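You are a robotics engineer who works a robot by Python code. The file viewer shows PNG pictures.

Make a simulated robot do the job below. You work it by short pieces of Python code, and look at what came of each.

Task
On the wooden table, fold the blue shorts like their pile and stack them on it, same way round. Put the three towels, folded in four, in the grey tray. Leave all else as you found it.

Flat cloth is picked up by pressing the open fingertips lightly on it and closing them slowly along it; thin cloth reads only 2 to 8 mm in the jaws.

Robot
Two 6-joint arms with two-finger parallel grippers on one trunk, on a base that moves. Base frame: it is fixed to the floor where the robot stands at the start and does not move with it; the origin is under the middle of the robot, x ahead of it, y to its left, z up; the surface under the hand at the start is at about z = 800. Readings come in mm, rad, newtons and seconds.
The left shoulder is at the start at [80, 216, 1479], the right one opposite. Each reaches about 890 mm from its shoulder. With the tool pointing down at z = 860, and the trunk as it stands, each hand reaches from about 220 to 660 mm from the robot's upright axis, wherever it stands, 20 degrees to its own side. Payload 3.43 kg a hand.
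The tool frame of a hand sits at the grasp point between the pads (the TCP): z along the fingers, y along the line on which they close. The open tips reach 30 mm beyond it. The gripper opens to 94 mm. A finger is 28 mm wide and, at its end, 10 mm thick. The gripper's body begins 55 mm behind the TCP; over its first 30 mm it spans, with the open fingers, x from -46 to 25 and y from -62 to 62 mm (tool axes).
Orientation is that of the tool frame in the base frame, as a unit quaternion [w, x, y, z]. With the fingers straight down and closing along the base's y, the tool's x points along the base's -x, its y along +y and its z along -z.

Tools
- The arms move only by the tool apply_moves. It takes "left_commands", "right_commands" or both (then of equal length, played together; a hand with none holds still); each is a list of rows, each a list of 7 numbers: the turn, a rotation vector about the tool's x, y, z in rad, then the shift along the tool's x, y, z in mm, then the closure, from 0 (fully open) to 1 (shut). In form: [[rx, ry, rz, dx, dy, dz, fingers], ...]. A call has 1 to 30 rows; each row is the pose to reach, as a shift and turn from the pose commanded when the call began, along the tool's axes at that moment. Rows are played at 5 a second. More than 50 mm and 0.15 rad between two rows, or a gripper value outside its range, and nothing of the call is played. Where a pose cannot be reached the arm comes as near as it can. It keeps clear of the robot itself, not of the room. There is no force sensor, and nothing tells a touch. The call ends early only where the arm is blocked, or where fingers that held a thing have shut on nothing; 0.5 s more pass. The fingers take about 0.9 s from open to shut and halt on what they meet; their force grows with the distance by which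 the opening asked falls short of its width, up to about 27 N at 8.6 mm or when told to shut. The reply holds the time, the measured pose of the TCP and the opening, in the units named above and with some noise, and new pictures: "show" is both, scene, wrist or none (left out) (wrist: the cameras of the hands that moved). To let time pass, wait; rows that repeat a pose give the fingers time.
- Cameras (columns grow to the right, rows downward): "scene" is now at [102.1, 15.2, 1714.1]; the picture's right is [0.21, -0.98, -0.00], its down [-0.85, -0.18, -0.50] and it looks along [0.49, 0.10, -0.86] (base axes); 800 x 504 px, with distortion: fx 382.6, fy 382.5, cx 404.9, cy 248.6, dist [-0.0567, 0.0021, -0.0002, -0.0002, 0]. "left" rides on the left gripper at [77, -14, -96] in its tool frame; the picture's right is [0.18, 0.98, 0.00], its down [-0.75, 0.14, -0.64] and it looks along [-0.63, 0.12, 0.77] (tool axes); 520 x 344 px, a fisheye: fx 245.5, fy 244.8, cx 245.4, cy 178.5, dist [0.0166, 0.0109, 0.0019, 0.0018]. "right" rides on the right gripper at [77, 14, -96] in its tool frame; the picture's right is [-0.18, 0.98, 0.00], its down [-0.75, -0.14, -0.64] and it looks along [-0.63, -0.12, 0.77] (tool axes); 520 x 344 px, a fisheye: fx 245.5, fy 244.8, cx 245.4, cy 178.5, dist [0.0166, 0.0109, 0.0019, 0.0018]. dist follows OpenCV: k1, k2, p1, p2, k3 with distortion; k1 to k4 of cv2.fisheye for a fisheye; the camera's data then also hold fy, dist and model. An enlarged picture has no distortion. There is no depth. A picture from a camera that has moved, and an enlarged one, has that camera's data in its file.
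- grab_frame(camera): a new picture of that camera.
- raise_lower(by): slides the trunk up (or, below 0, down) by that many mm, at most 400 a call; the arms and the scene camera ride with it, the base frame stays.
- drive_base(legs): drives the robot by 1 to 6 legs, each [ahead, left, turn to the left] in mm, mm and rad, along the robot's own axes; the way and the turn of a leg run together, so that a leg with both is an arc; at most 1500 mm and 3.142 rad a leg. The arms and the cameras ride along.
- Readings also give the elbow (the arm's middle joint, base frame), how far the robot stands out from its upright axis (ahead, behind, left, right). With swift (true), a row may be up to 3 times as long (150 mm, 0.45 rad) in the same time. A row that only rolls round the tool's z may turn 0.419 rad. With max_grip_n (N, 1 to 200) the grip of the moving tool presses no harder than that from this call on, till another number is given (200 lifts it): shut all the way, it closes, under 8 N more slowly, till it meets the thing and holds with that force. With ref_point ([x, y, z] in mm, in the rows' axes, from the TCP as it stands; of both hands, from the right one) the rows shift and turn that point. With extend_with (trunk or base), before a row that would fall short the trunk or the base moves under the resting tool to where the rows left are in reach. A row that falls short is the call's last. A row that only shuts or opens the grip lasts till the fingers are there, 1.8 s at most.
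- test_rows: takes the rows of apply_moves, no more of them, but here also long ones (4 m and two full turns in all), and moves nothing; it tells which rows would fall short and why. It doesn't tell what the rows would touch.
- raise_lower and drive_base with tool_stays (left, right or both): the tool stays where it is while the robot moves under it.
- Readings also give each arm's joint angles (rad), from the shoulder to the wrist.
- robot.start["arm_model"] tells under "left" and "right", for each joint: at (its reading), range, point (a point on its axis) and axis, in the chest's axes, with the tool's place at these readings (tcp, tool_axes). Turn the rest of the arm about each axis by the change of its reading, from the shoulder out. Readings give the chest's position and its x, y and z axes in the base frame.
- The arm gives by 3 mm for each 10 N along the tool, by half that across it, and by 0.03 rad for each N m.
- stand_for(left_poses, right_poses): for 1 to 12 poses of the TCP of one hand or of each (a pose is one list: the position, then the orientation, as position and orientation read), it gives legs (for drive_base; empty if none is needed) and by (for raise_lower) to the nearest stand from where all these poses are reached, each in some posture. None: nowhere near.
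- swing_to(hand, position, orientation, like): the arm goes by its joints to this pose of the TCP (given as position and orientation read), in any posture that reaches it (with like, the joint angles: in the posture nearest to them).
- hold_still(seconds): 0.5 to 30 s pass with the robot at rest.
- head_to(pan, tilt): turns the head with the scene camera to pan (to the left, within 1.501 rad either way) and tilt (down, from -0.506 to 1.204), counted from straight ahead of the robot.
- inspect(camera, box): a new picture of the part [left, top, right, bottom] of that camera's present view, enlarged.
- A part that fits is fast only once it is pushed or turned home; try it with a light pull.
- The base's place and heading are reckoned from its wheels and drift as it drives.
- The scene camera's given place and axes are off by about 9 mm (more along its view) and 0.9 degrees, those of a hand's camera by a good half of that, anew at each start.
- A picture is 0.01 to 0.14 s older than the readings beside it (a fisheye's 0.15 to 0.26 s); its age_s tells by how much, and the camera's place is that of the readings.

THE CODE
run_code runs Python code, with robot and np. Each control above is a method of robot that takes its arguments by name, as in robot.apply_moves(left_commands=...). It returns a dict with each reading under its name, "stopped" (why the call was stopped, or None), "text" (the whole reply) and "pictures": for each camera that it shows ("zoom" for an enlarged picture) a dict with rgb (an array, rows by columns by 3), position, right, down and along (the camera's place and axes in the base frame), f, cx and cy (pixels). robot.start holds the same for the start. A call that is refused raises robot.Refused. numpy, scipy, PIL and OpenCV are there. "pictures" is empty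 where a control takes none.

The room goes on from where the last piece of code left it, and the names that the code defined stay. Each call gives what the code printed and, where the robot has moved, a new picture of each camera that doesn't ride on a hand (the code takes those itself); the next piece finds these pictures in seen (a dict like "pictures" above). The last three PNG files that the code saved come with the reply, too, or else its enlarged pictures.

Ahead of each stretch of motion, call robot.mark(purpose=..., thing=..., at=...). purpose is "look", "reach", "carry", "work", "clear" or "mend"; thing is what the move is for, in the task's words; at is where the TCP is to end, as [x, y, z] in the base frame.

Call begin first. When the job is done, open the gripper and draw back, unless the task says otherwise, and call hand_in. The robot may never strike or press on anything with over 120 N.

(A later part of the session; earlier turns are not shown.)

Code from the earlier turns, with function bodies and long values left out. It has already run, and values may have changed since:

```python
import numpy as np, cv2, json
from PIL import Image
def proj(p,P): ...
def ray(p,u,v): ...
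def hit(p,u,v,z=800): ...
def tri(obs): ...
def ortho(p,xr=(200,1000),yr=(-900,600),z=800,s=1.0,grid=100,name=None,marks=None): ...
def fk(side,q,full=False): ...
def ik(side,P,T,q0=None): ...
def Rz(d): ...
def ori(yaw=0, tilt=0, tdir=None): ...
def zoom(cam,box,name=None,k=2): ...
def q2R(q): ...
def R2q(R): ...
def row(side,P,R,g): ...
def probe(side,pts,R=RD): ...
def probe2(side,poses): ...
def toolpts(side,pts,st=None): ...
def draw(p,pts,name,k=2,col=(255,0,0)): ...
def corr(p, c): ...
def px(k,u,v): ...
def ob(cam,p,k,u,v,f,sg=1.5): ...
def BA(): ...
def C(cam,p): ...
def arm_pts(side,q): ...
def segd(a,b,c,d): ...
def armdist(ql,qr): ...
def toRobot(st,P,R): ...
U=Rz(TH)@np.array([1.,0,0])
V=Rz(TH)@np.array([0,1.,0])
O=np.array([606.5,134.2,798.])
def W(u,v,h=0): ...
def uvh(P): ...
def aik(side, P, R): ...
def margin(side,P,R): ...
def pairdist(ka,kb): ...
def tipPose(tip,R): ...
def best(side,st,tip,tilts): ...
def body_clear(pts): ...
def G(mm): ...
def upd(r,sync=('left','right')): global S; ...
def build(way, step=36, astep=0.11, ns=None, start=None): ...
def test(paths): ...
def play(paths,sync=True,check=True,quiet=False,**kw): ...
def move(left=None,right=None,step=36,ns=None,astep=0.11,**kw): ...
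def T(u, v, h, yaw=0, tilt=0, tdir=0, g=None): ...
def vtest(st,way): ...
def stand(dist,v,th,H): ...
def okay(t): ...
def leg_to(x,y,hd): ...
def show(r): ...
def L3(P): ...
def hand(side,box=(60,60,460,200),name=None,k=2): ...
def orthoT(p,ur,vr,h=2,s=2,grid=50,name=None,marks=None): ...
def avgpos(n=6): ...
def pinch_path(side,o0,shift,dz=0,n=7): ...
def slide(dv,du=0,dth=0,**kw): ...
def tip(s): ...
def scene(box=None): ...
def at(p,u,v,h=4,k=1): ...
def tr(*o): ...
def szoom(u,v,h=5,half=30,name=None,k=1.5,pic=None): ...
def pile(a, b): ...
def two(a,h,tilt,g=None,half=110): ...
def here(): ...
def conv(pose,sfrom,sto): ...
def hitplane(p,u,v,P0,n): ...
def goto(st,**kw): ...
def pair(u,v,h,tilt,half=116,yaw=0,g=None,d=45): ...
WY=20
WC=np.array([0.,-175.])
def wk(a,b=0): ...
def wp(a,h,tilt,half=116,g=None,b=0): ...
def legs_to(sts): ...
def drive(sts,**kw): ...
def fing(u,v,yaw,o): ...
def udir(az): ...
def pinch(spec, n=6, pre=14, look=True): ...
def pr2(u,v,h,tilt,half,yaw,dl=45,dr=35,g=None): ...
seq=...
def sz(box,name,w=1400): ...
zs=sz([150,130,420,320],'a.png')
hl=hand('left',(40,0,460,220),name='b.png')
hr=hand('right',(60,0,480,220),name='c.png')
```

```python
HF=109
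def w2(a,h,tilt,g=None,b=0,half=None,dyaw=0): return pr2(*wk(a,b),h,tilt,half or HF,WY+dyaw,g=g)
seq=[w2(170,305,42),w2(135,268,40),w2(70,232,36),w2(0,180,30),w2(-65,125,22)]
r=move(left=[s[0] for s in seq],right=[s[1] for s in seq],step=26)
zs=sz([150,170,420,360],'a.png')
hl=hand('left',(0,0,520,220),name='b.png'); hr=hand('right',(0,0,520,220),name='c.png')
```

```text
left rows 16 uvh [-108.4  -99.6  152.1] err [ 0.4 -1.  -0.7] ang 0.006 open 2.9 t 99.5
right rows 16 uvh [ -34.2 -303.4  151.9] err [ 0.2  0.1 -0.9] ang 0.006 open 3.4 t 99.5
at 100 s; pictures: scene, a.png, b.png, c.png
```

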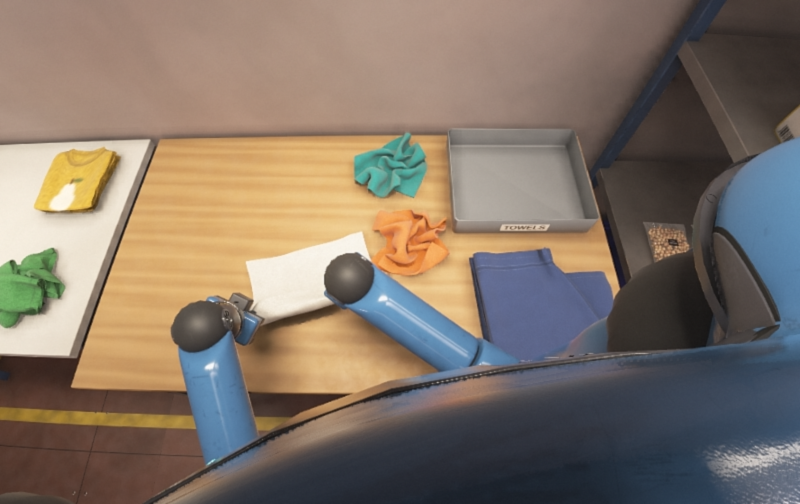

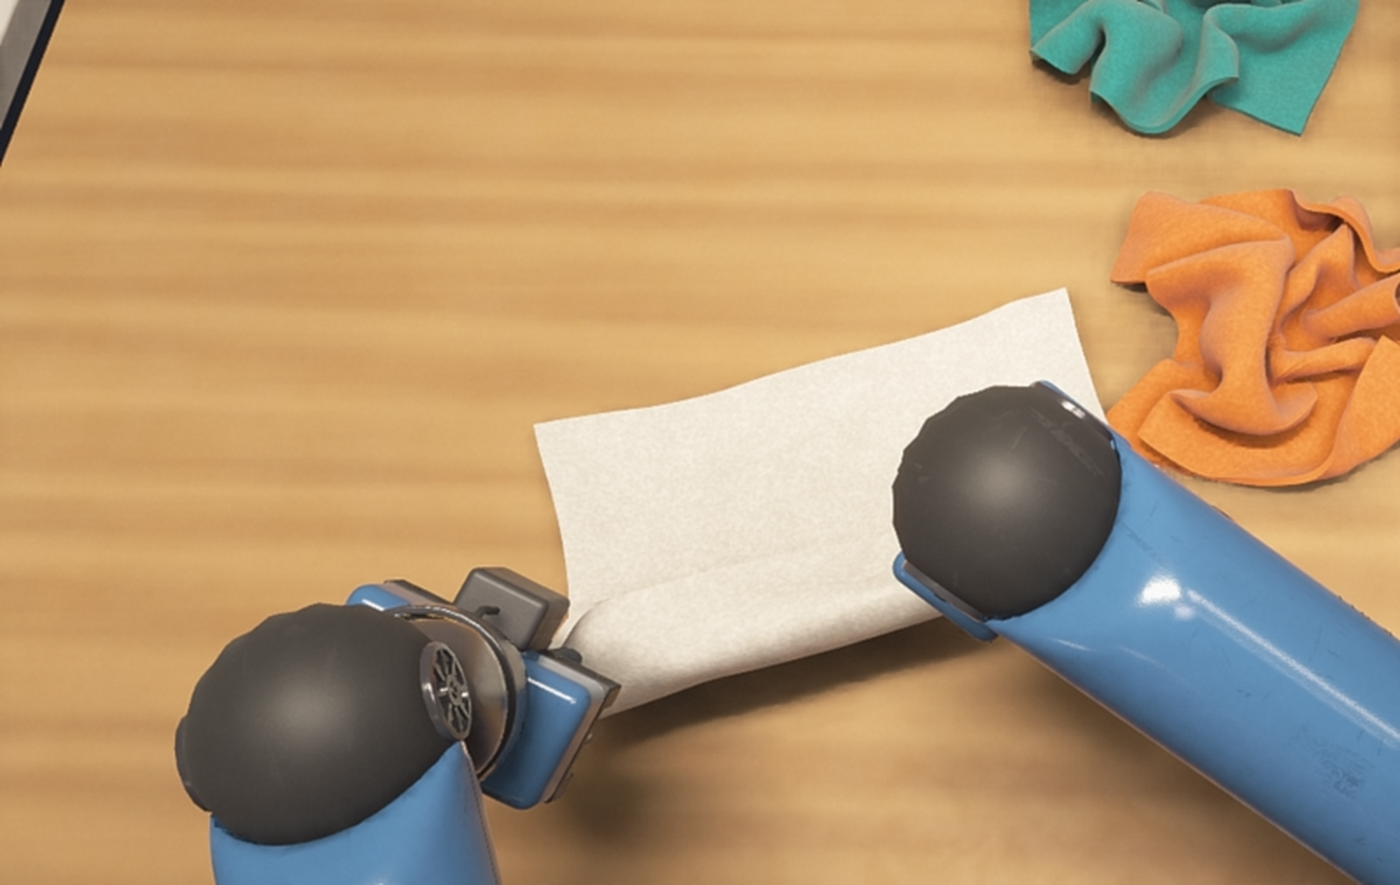

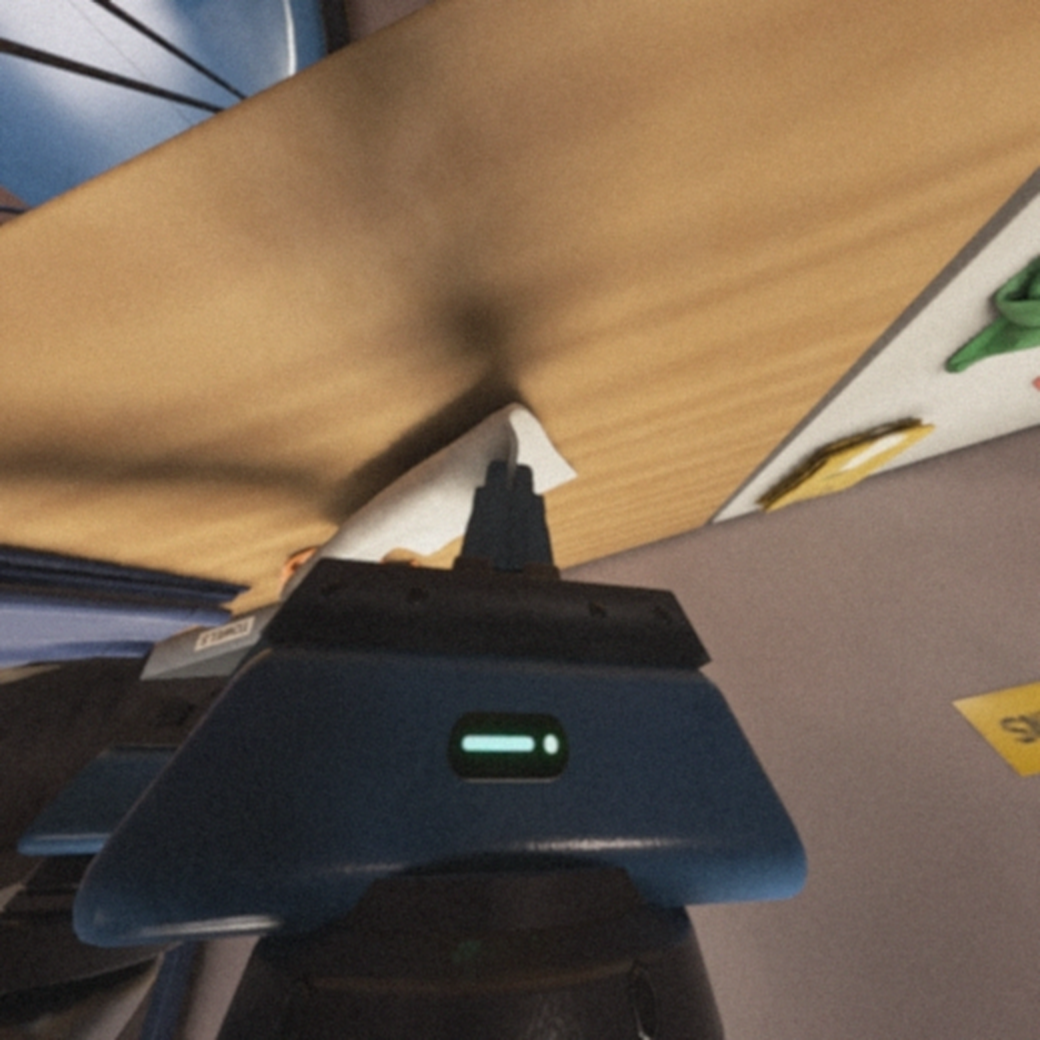

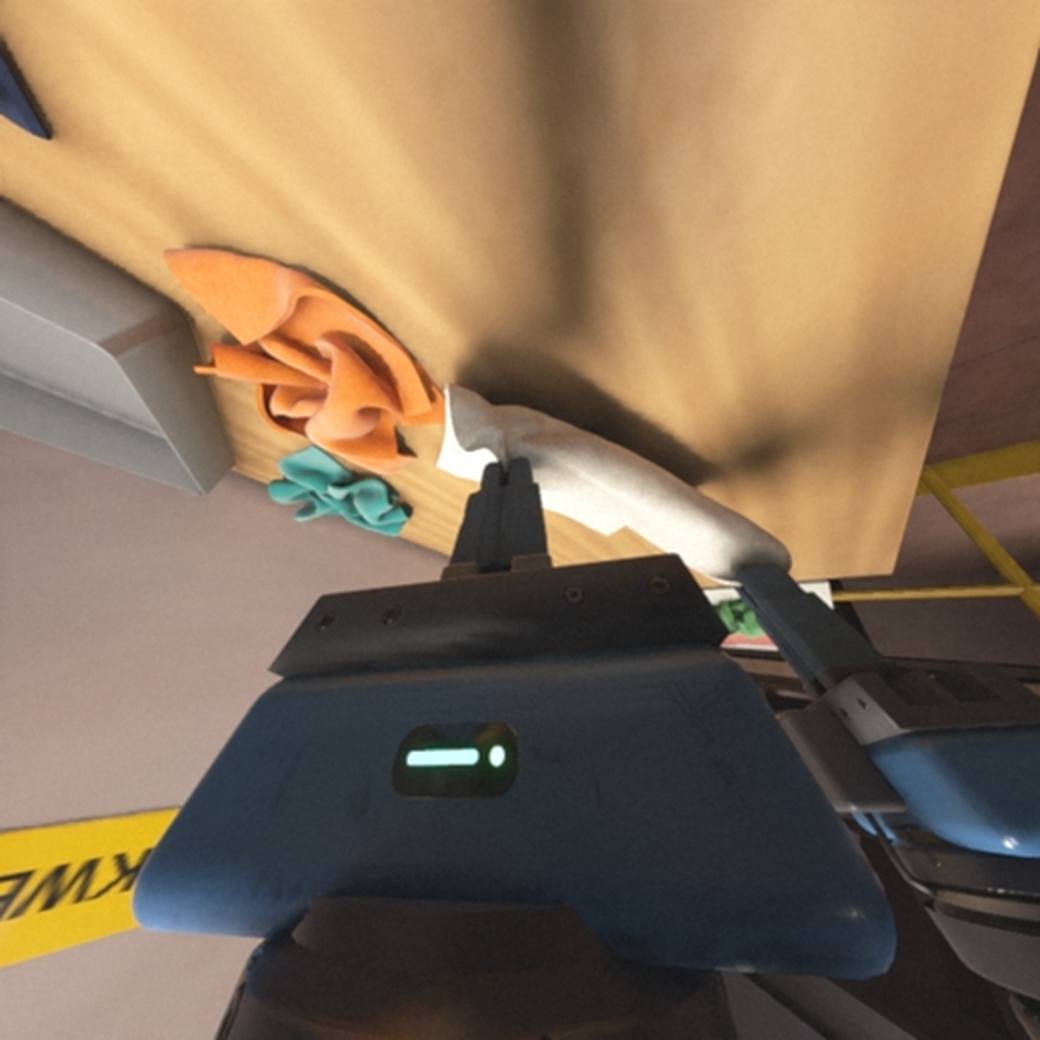

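```python
def ab(uv):
    c,s=np.cos(np.radians(WY)),np.sin(np.radians(WY)); d=np.asarray(uv[:2])-WC; return np.round([d[0]*c+d[1]*s,-d[0]*s+d[1]*c],1)
cL=at(zs,534,424,6,1.75); cR=at(zs,1066,289,6,1.75)
print(cL,cR,np.linalg.norm(cL-cR),ab(cL),ab(cR),ab(at(zs,700,397,6,1.75)),ab(at(zs,900,340,6,1.75)),ab(at(zs,569,590,6,1.75)),ab(at(zs,1108,425,6,1.75)))
print(at(hl,577,476,6,2),at(hr,438,467,6,2))
print(ab(tip('left')),ab(tip('right')))
print(tr((zs,1.75,534,424),(hl,2,577,476)),tr((zs,1.75,1066,289),(hr,2,438,467)))
hand('right',(170,80,300,190),name='b.png'); hand('left',(190,80,320,190),name='c.png')
```

```text
[ 77. -13.   6.] [ 163. -300.    6.] 299.60807732769825 [127.8 125.9] [ 110.4 -173.2] [113.3  36.4] [110.5 -76.4] [ 25.5 122.7] [  21.3 -169.5]
[ 75. -13.   6.] [ 161. -298.    6.]
[-64.9 108. ] [ -64.9 -108.8]
(array([ 78.5, -12.3,   3.4]), array([0.2, 0.2])) (array([ 164.1, -298.1,    3.6]), array([1.1, 1.1]))
at 100 s; pictures: b.png, c.png
```

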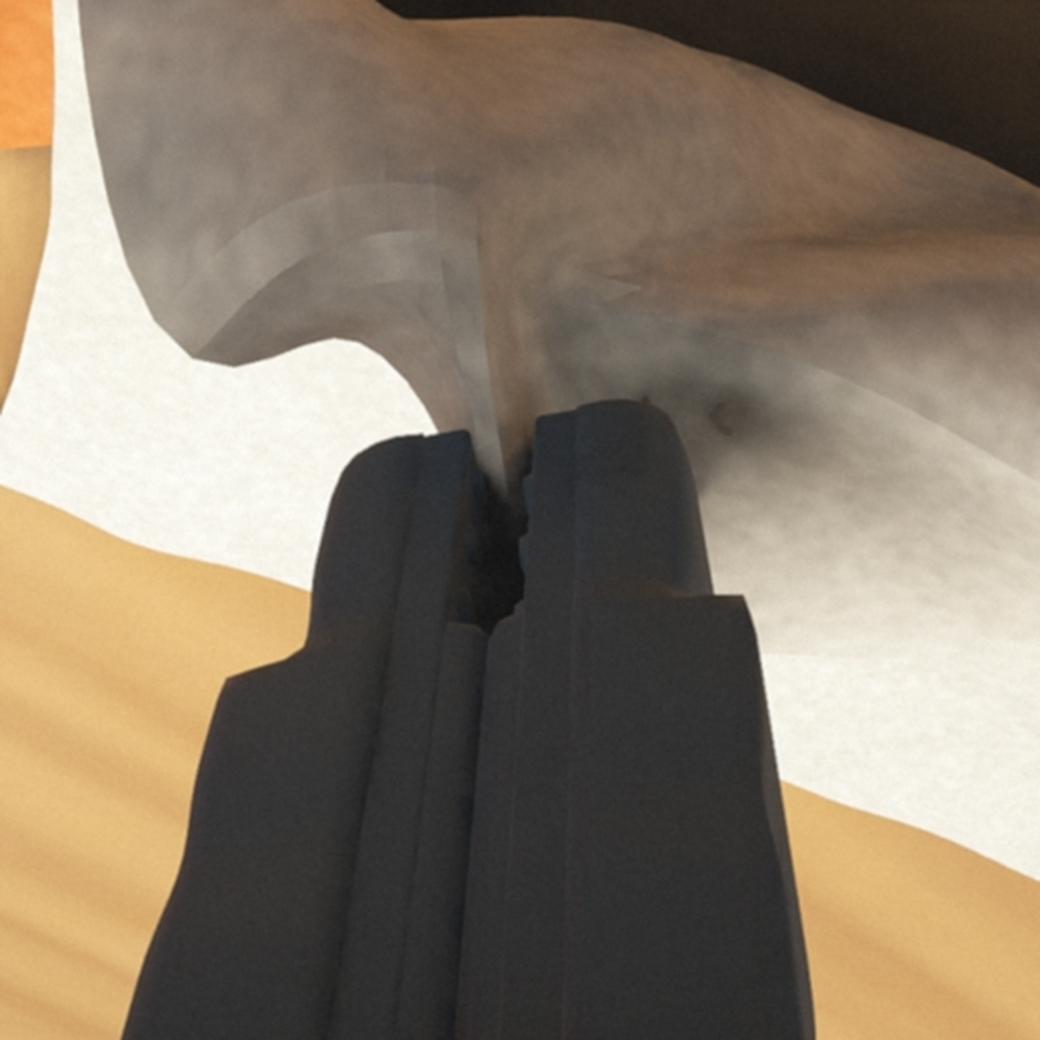

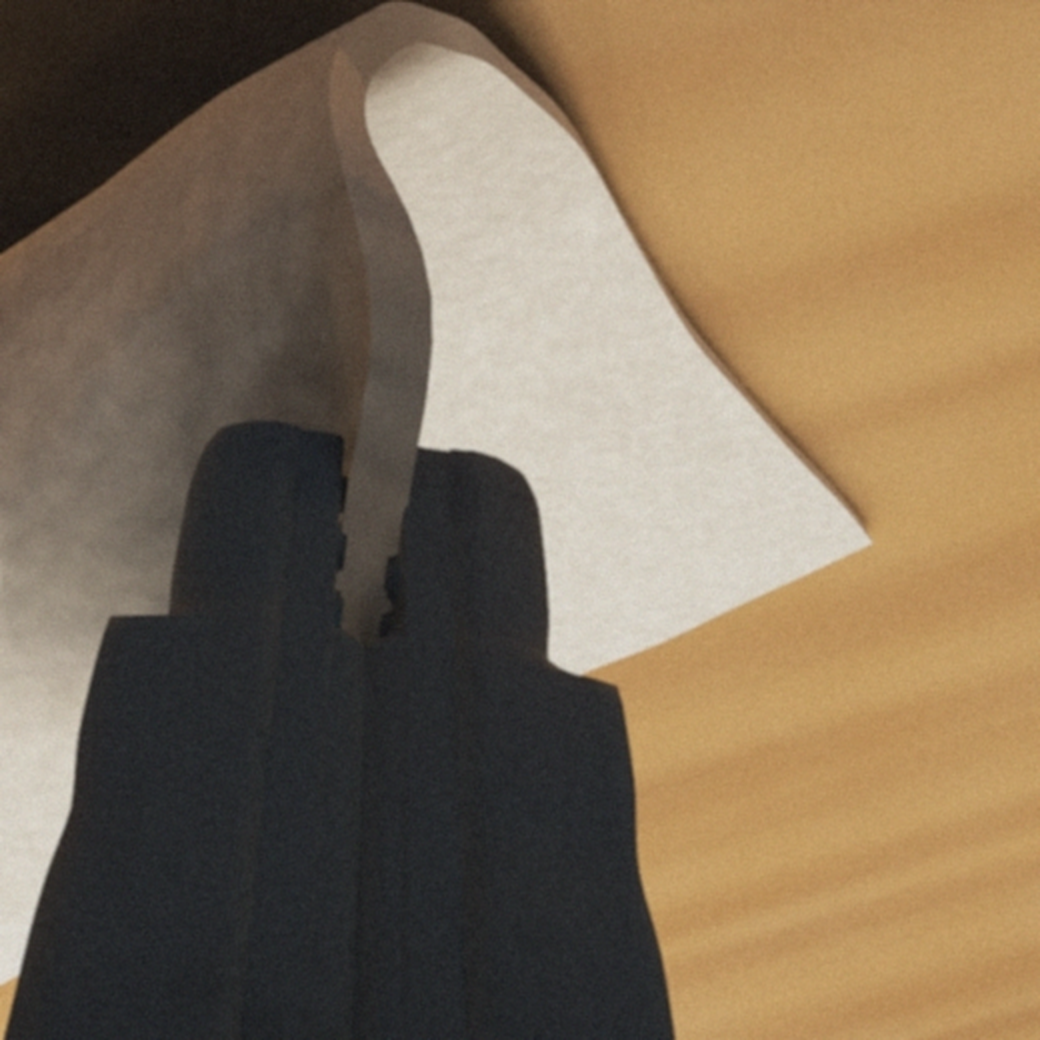

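```python
def K(a,b,h,dy,tilt=0,td=0,g=None): return T(*wk(a,b),h,WY+dy,tilt,WY+td,g)
wl=[K(10,106,108,-45,20),K(72,104,68,-45,14),K(101,103,36,-45,8),K(104,103,17,-45,4)]
wr=[K(8,-111,108,35,22,-10),K(68,-113,70,35,20,-25),K(96,-114,40,35,18,-35),K(99,-114,21,35,16,-35)]
r=move(left=wl,right=wr,step=22)
zs=sz([200,180,400,340],'a.png')
hl=hand('left',(110,0,400,220),name='b.png'); hr=hand('right',(110,0,400,220),name='c.png')
```

```text
left rows 11 uvh [ 61.1 -42.7  47.5] err [0.7 0.6 0.6] ang 0.003 open 2.9 t 102.5
right rows 11 uvh [ 124.6 -246.5   51.1] err [ 0.5 -0.4  1.3] ang 0.010 open 3.4 t 102.5
at 102 s; pictures: scene, a.png, b.png, c.png
```

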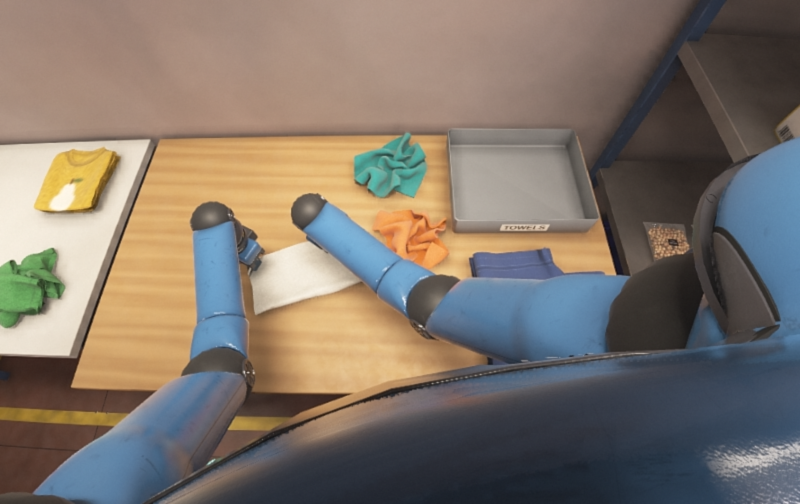

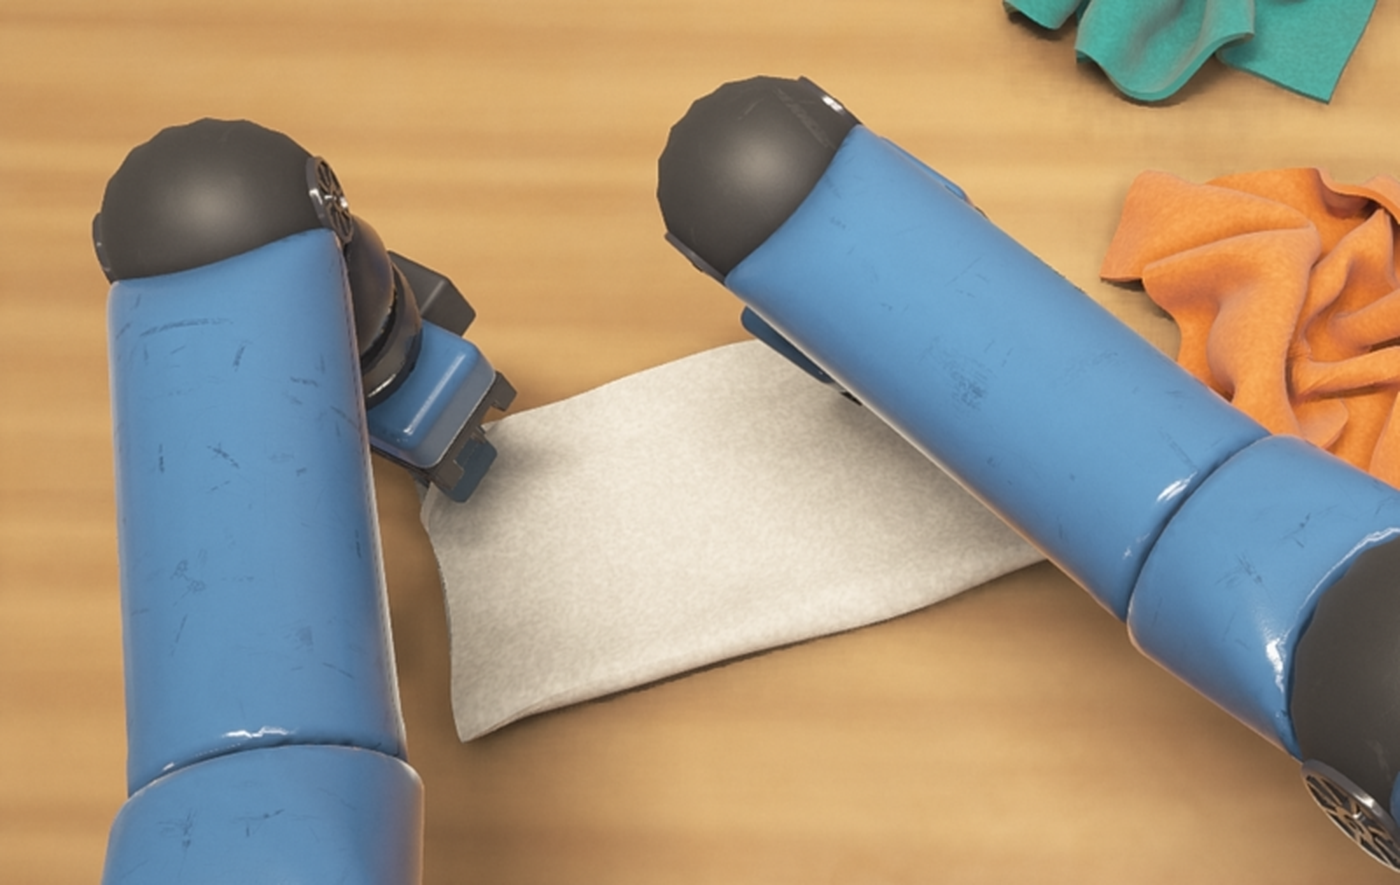

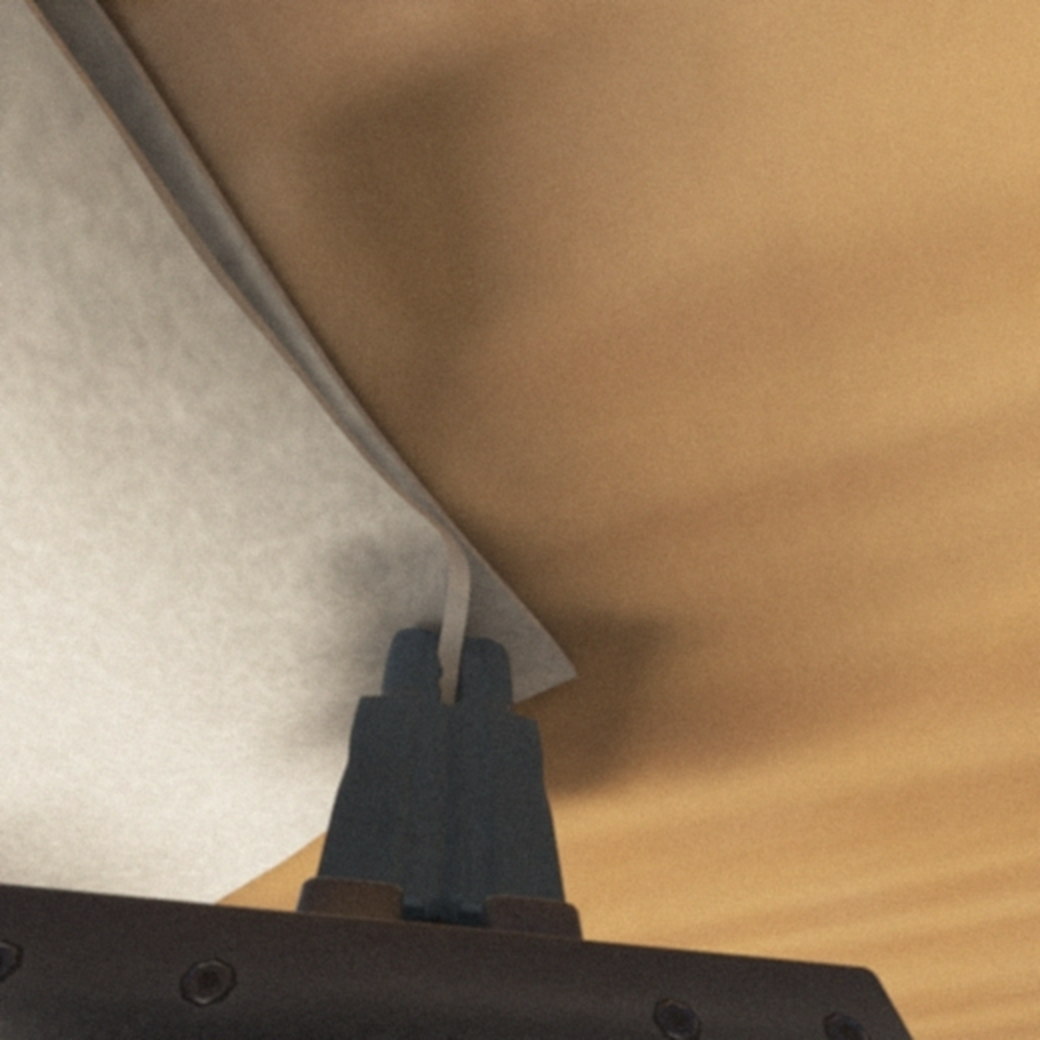

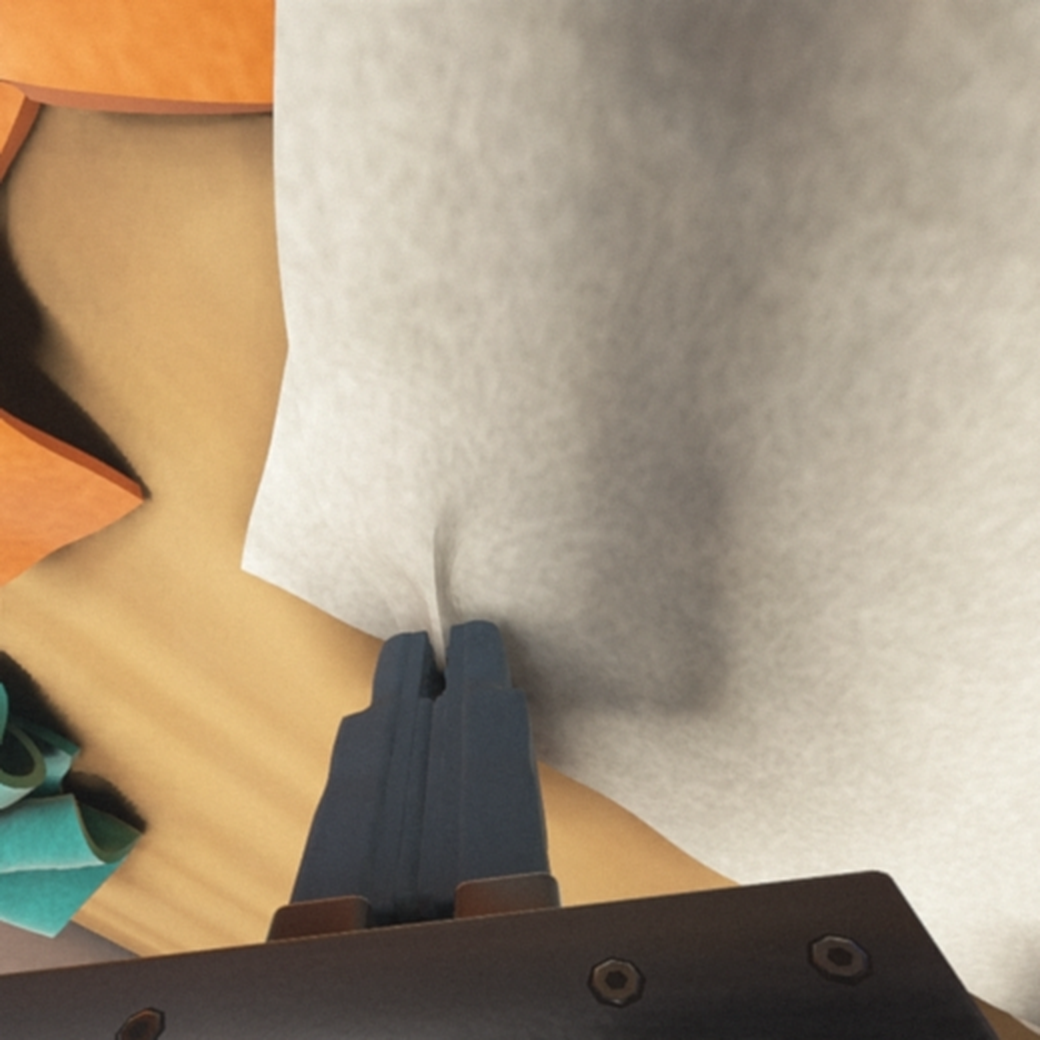

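```python
for h in (10,18): print(h,'top R corner',ab(at(hr,243,569,h,2)),'right edge',ab(at(hr,274,110,h,2)),'far edge',ab(at(hr,735,885,h,2)),ab(at(hr,560,770,h,2)))
k=1400/800
print('far edge',[ab(at(zs,u,v,11,k)) for u,v in ((500,418),(560,402),(650,365),(745,340))],'fold',[ab(at(zs,u,v,11,k)) for u,v in ((462,741),(600,690),(870,622),(1040,562))])
print('lower L',ab(at(hl,577,675,6,2)))
```

```text
10 top R corner [ 107.3 -170. ] right edge [  30.4 -173.9] far edge [130.3 -13.4] [119.3 -78.6]
18 top R corner [ 100.2 -166.3] right edge [  28.2 -171. ] far edge [121.2 -20.7] [112.  -81.2]
far edge [array([126.6,  81.6]), array([125.2,  54.5]), array([130. ,  12.3]), array([127.5, -32.6])] fold [array([-20. , 123.3]), array([-17.2,  63.7]), array([-26.4, -52.1]), array([ -24.7, -129.3])]
lower L [128.1 126.8]
at 102 s; pictures: none, as the robot has not moved
```

```python
robot.mark(purpose='clear',thing='white towel',at=L3(K(50,-23,55,0,5)[0]))
wl=[K(108,107,15,-45,4,0,G(22)),K(124,124,15,-45,2,0,G(26)),K(110,160,70,-45,12,0,G(40)),K(-20,190,120,-45,20,0,G(50))]
wr=[K(99,-114,22,35,16,-35,G(26)),K(97,-114,40,35,16,-35,G(40)),K(75,-75,62,20,12,-10,G(65)),K(50,-23,55,0,5,0,G(80))]
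r=move(left=wl,right=wr,step=34,ns=[2,2,0,0])
zs=sz([200,180,400,340],'a.png')
hr=hand('right',(0,0,520,200),name='c.png')
def orthoK(p,ar,br,h=10,s=3,name=None,grid=20,marks=()):
    global O,U,V
    sv=(O,U,V); o_=W(*wk(0,0)); u_=udir(WY); v_=udir(WY+90); O,U,V=o_,u_,v_
    try: im=orthoT(p,ar,br,h=h,s=s,grid=grid,name=name,marks=list(marks))
    finally: O,U,V=sv
    return im
im=orthoK(hr,(-60,160),(-220,170),h=10,s=3,name='b.png')
```

```text
left rows 12 uvh [-94.1  -7.4 148.9] err [-0.7 -0.5  0.7] ang 0.002 open 48.3 t 105.3
right rows 12 uvh [  52.5 -180.2   85.5] err [0.1 0.2 0.6] ang 0.007 open 79.8 t 105.3
at 105 s; pictures: scene, a.png, c.png, b.png
```

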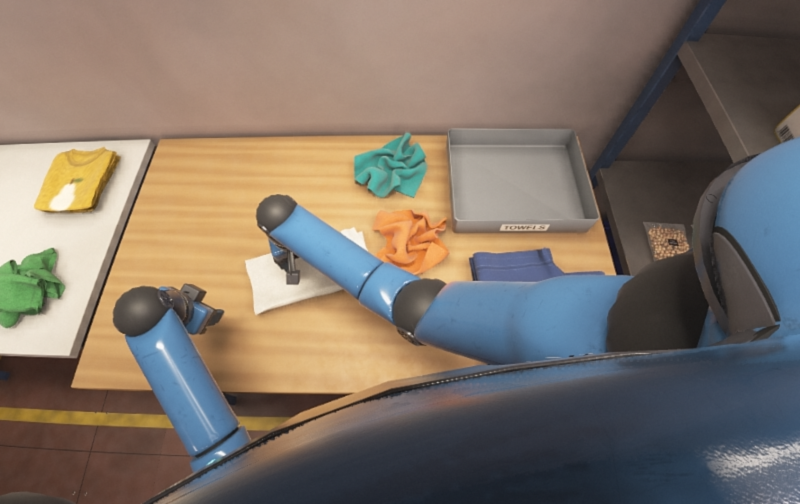

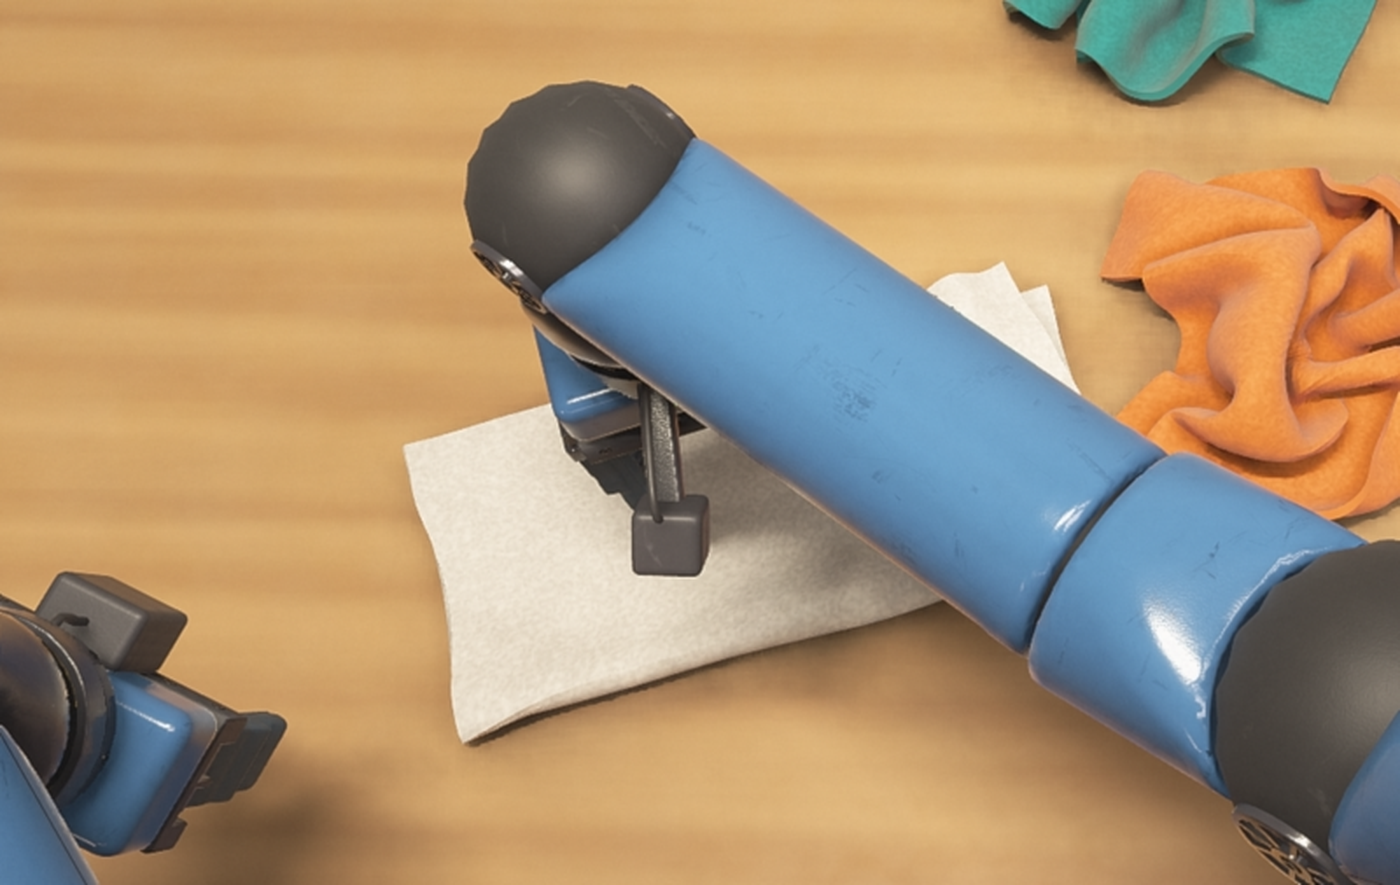

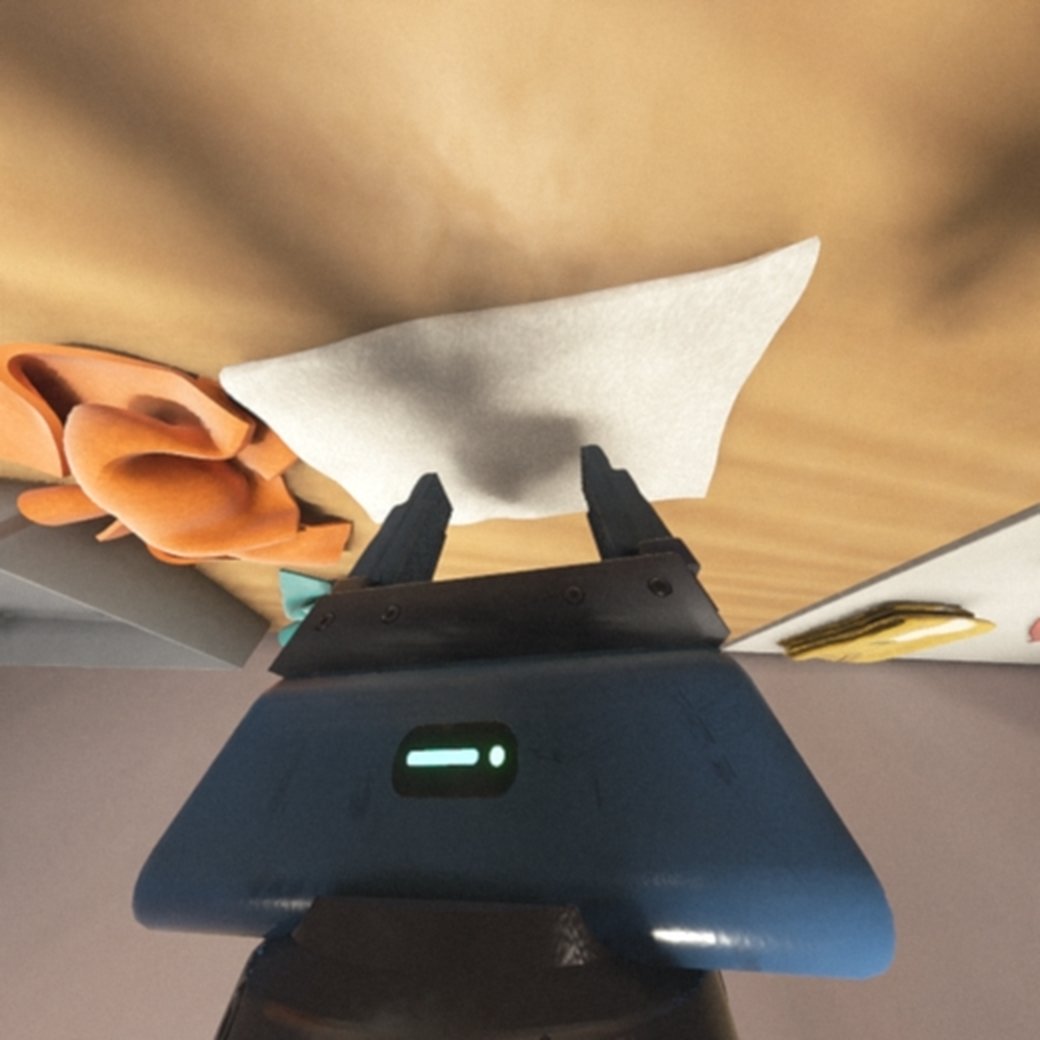

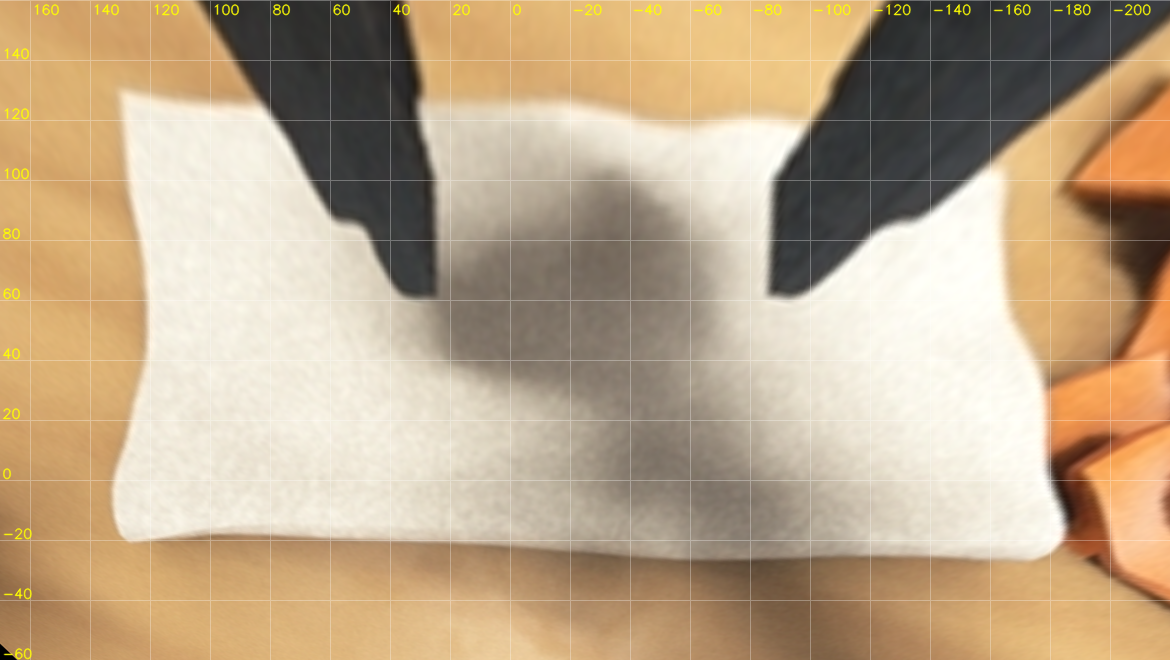

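```python
u_,v_=wk(49,-23)
robot.mark(purpose='reach',thing='white towel',at=L3(T(u_,v_,5)[0]))
r=pinch({'right':dict(u=u_,v=v_,h=5,yaw=WY-1.5,o=80,pre=16)},n=10)
zs=sz([200,180,400,340],'a.png')
hr=hand('right',(60,0,460,200),name='c.png')
```

```text
right rows 15 uvh [  54.5 -178.7   38.3] err [0.7 1.1 3.3] ang 0.012 open 13.0 t 110.6
at 111 s; pictures: scene, a.png, c.png
```

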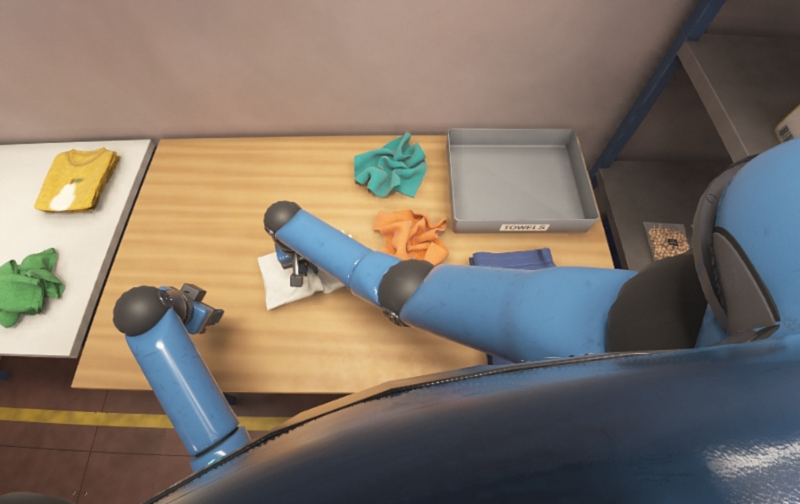

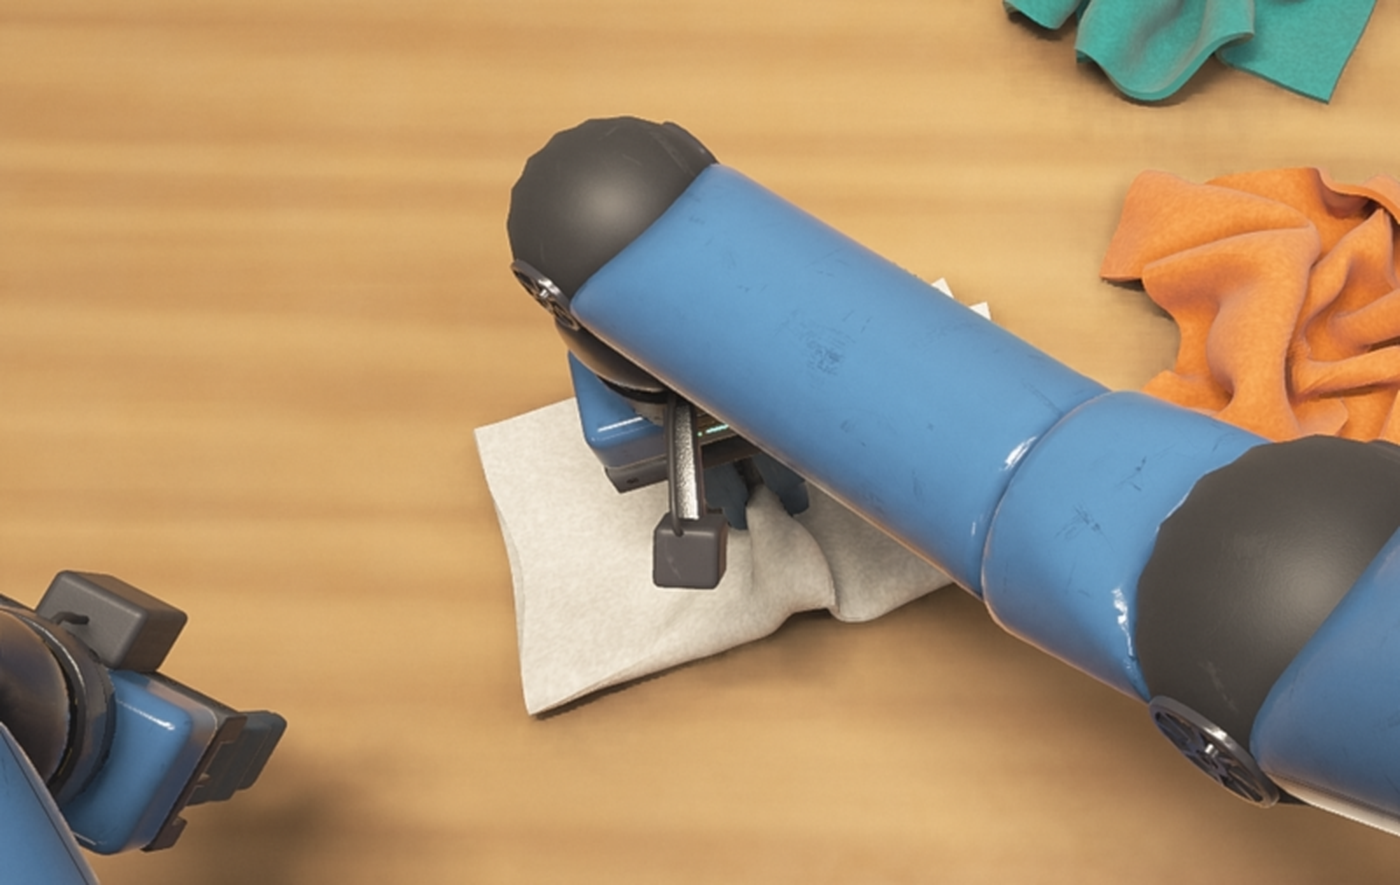

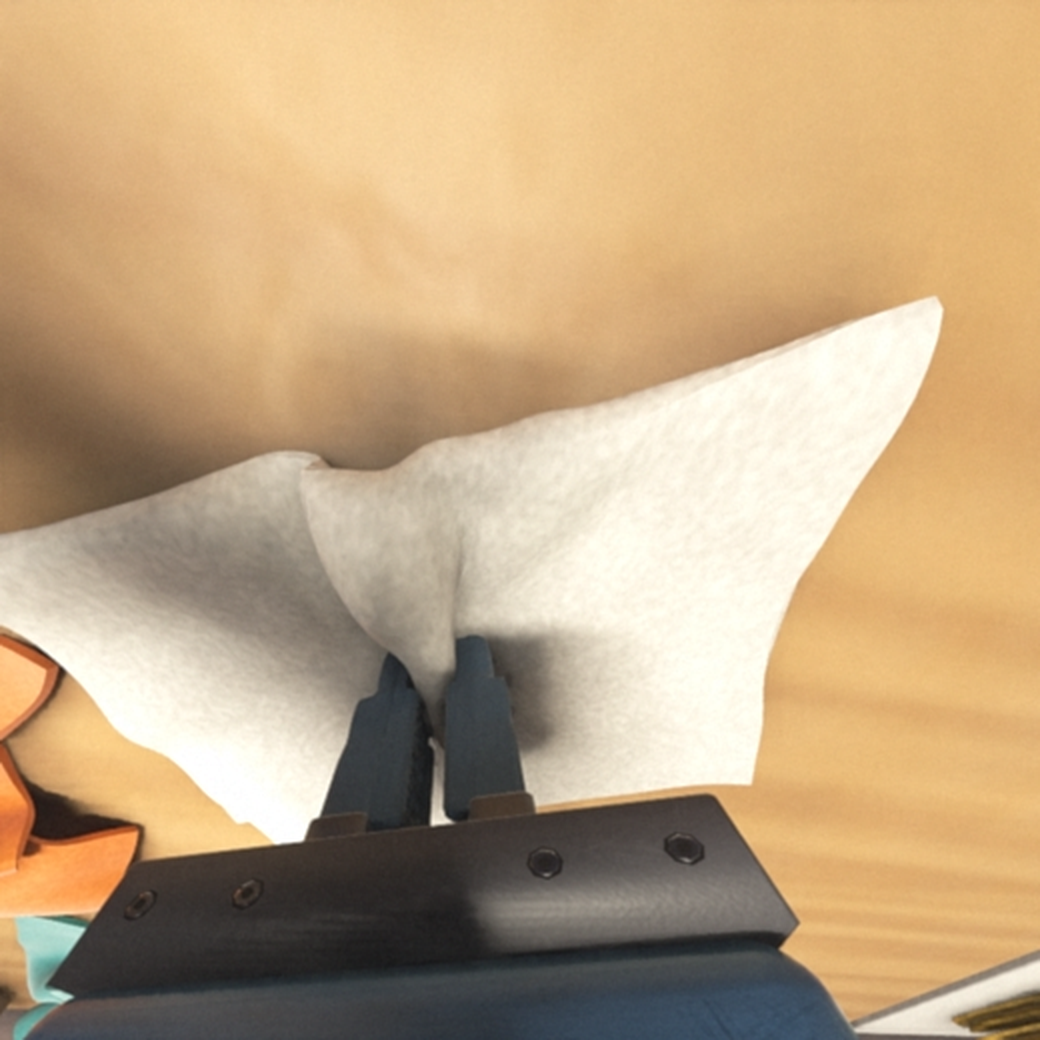

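```python
robot.mark(purpose='carry',thing='white towel',at=L3(T(290,-790,30,90,42)[0]))
r=move(right=[T(u_,v_,80,WY-1.5,0,0),T(u_+5,v_-10,150,30,6,10),T(130,-290,205,75,25,0)],step=34)
zs=sz([220,150,460,340],'a.png')
hr=hand('right',(60,0,460,200),name='c.png'); hl=hand('left',(0,60,260,260),name='b.png')
```

```text
right rows 14 uvh [ 118.7 -290.5  231.9] err [ 1.3 -0.6 -0.3] ang 0.008 open 10.5 t 114.0
at 115 s; pictures: scene, a.png, c.png, b.png
```

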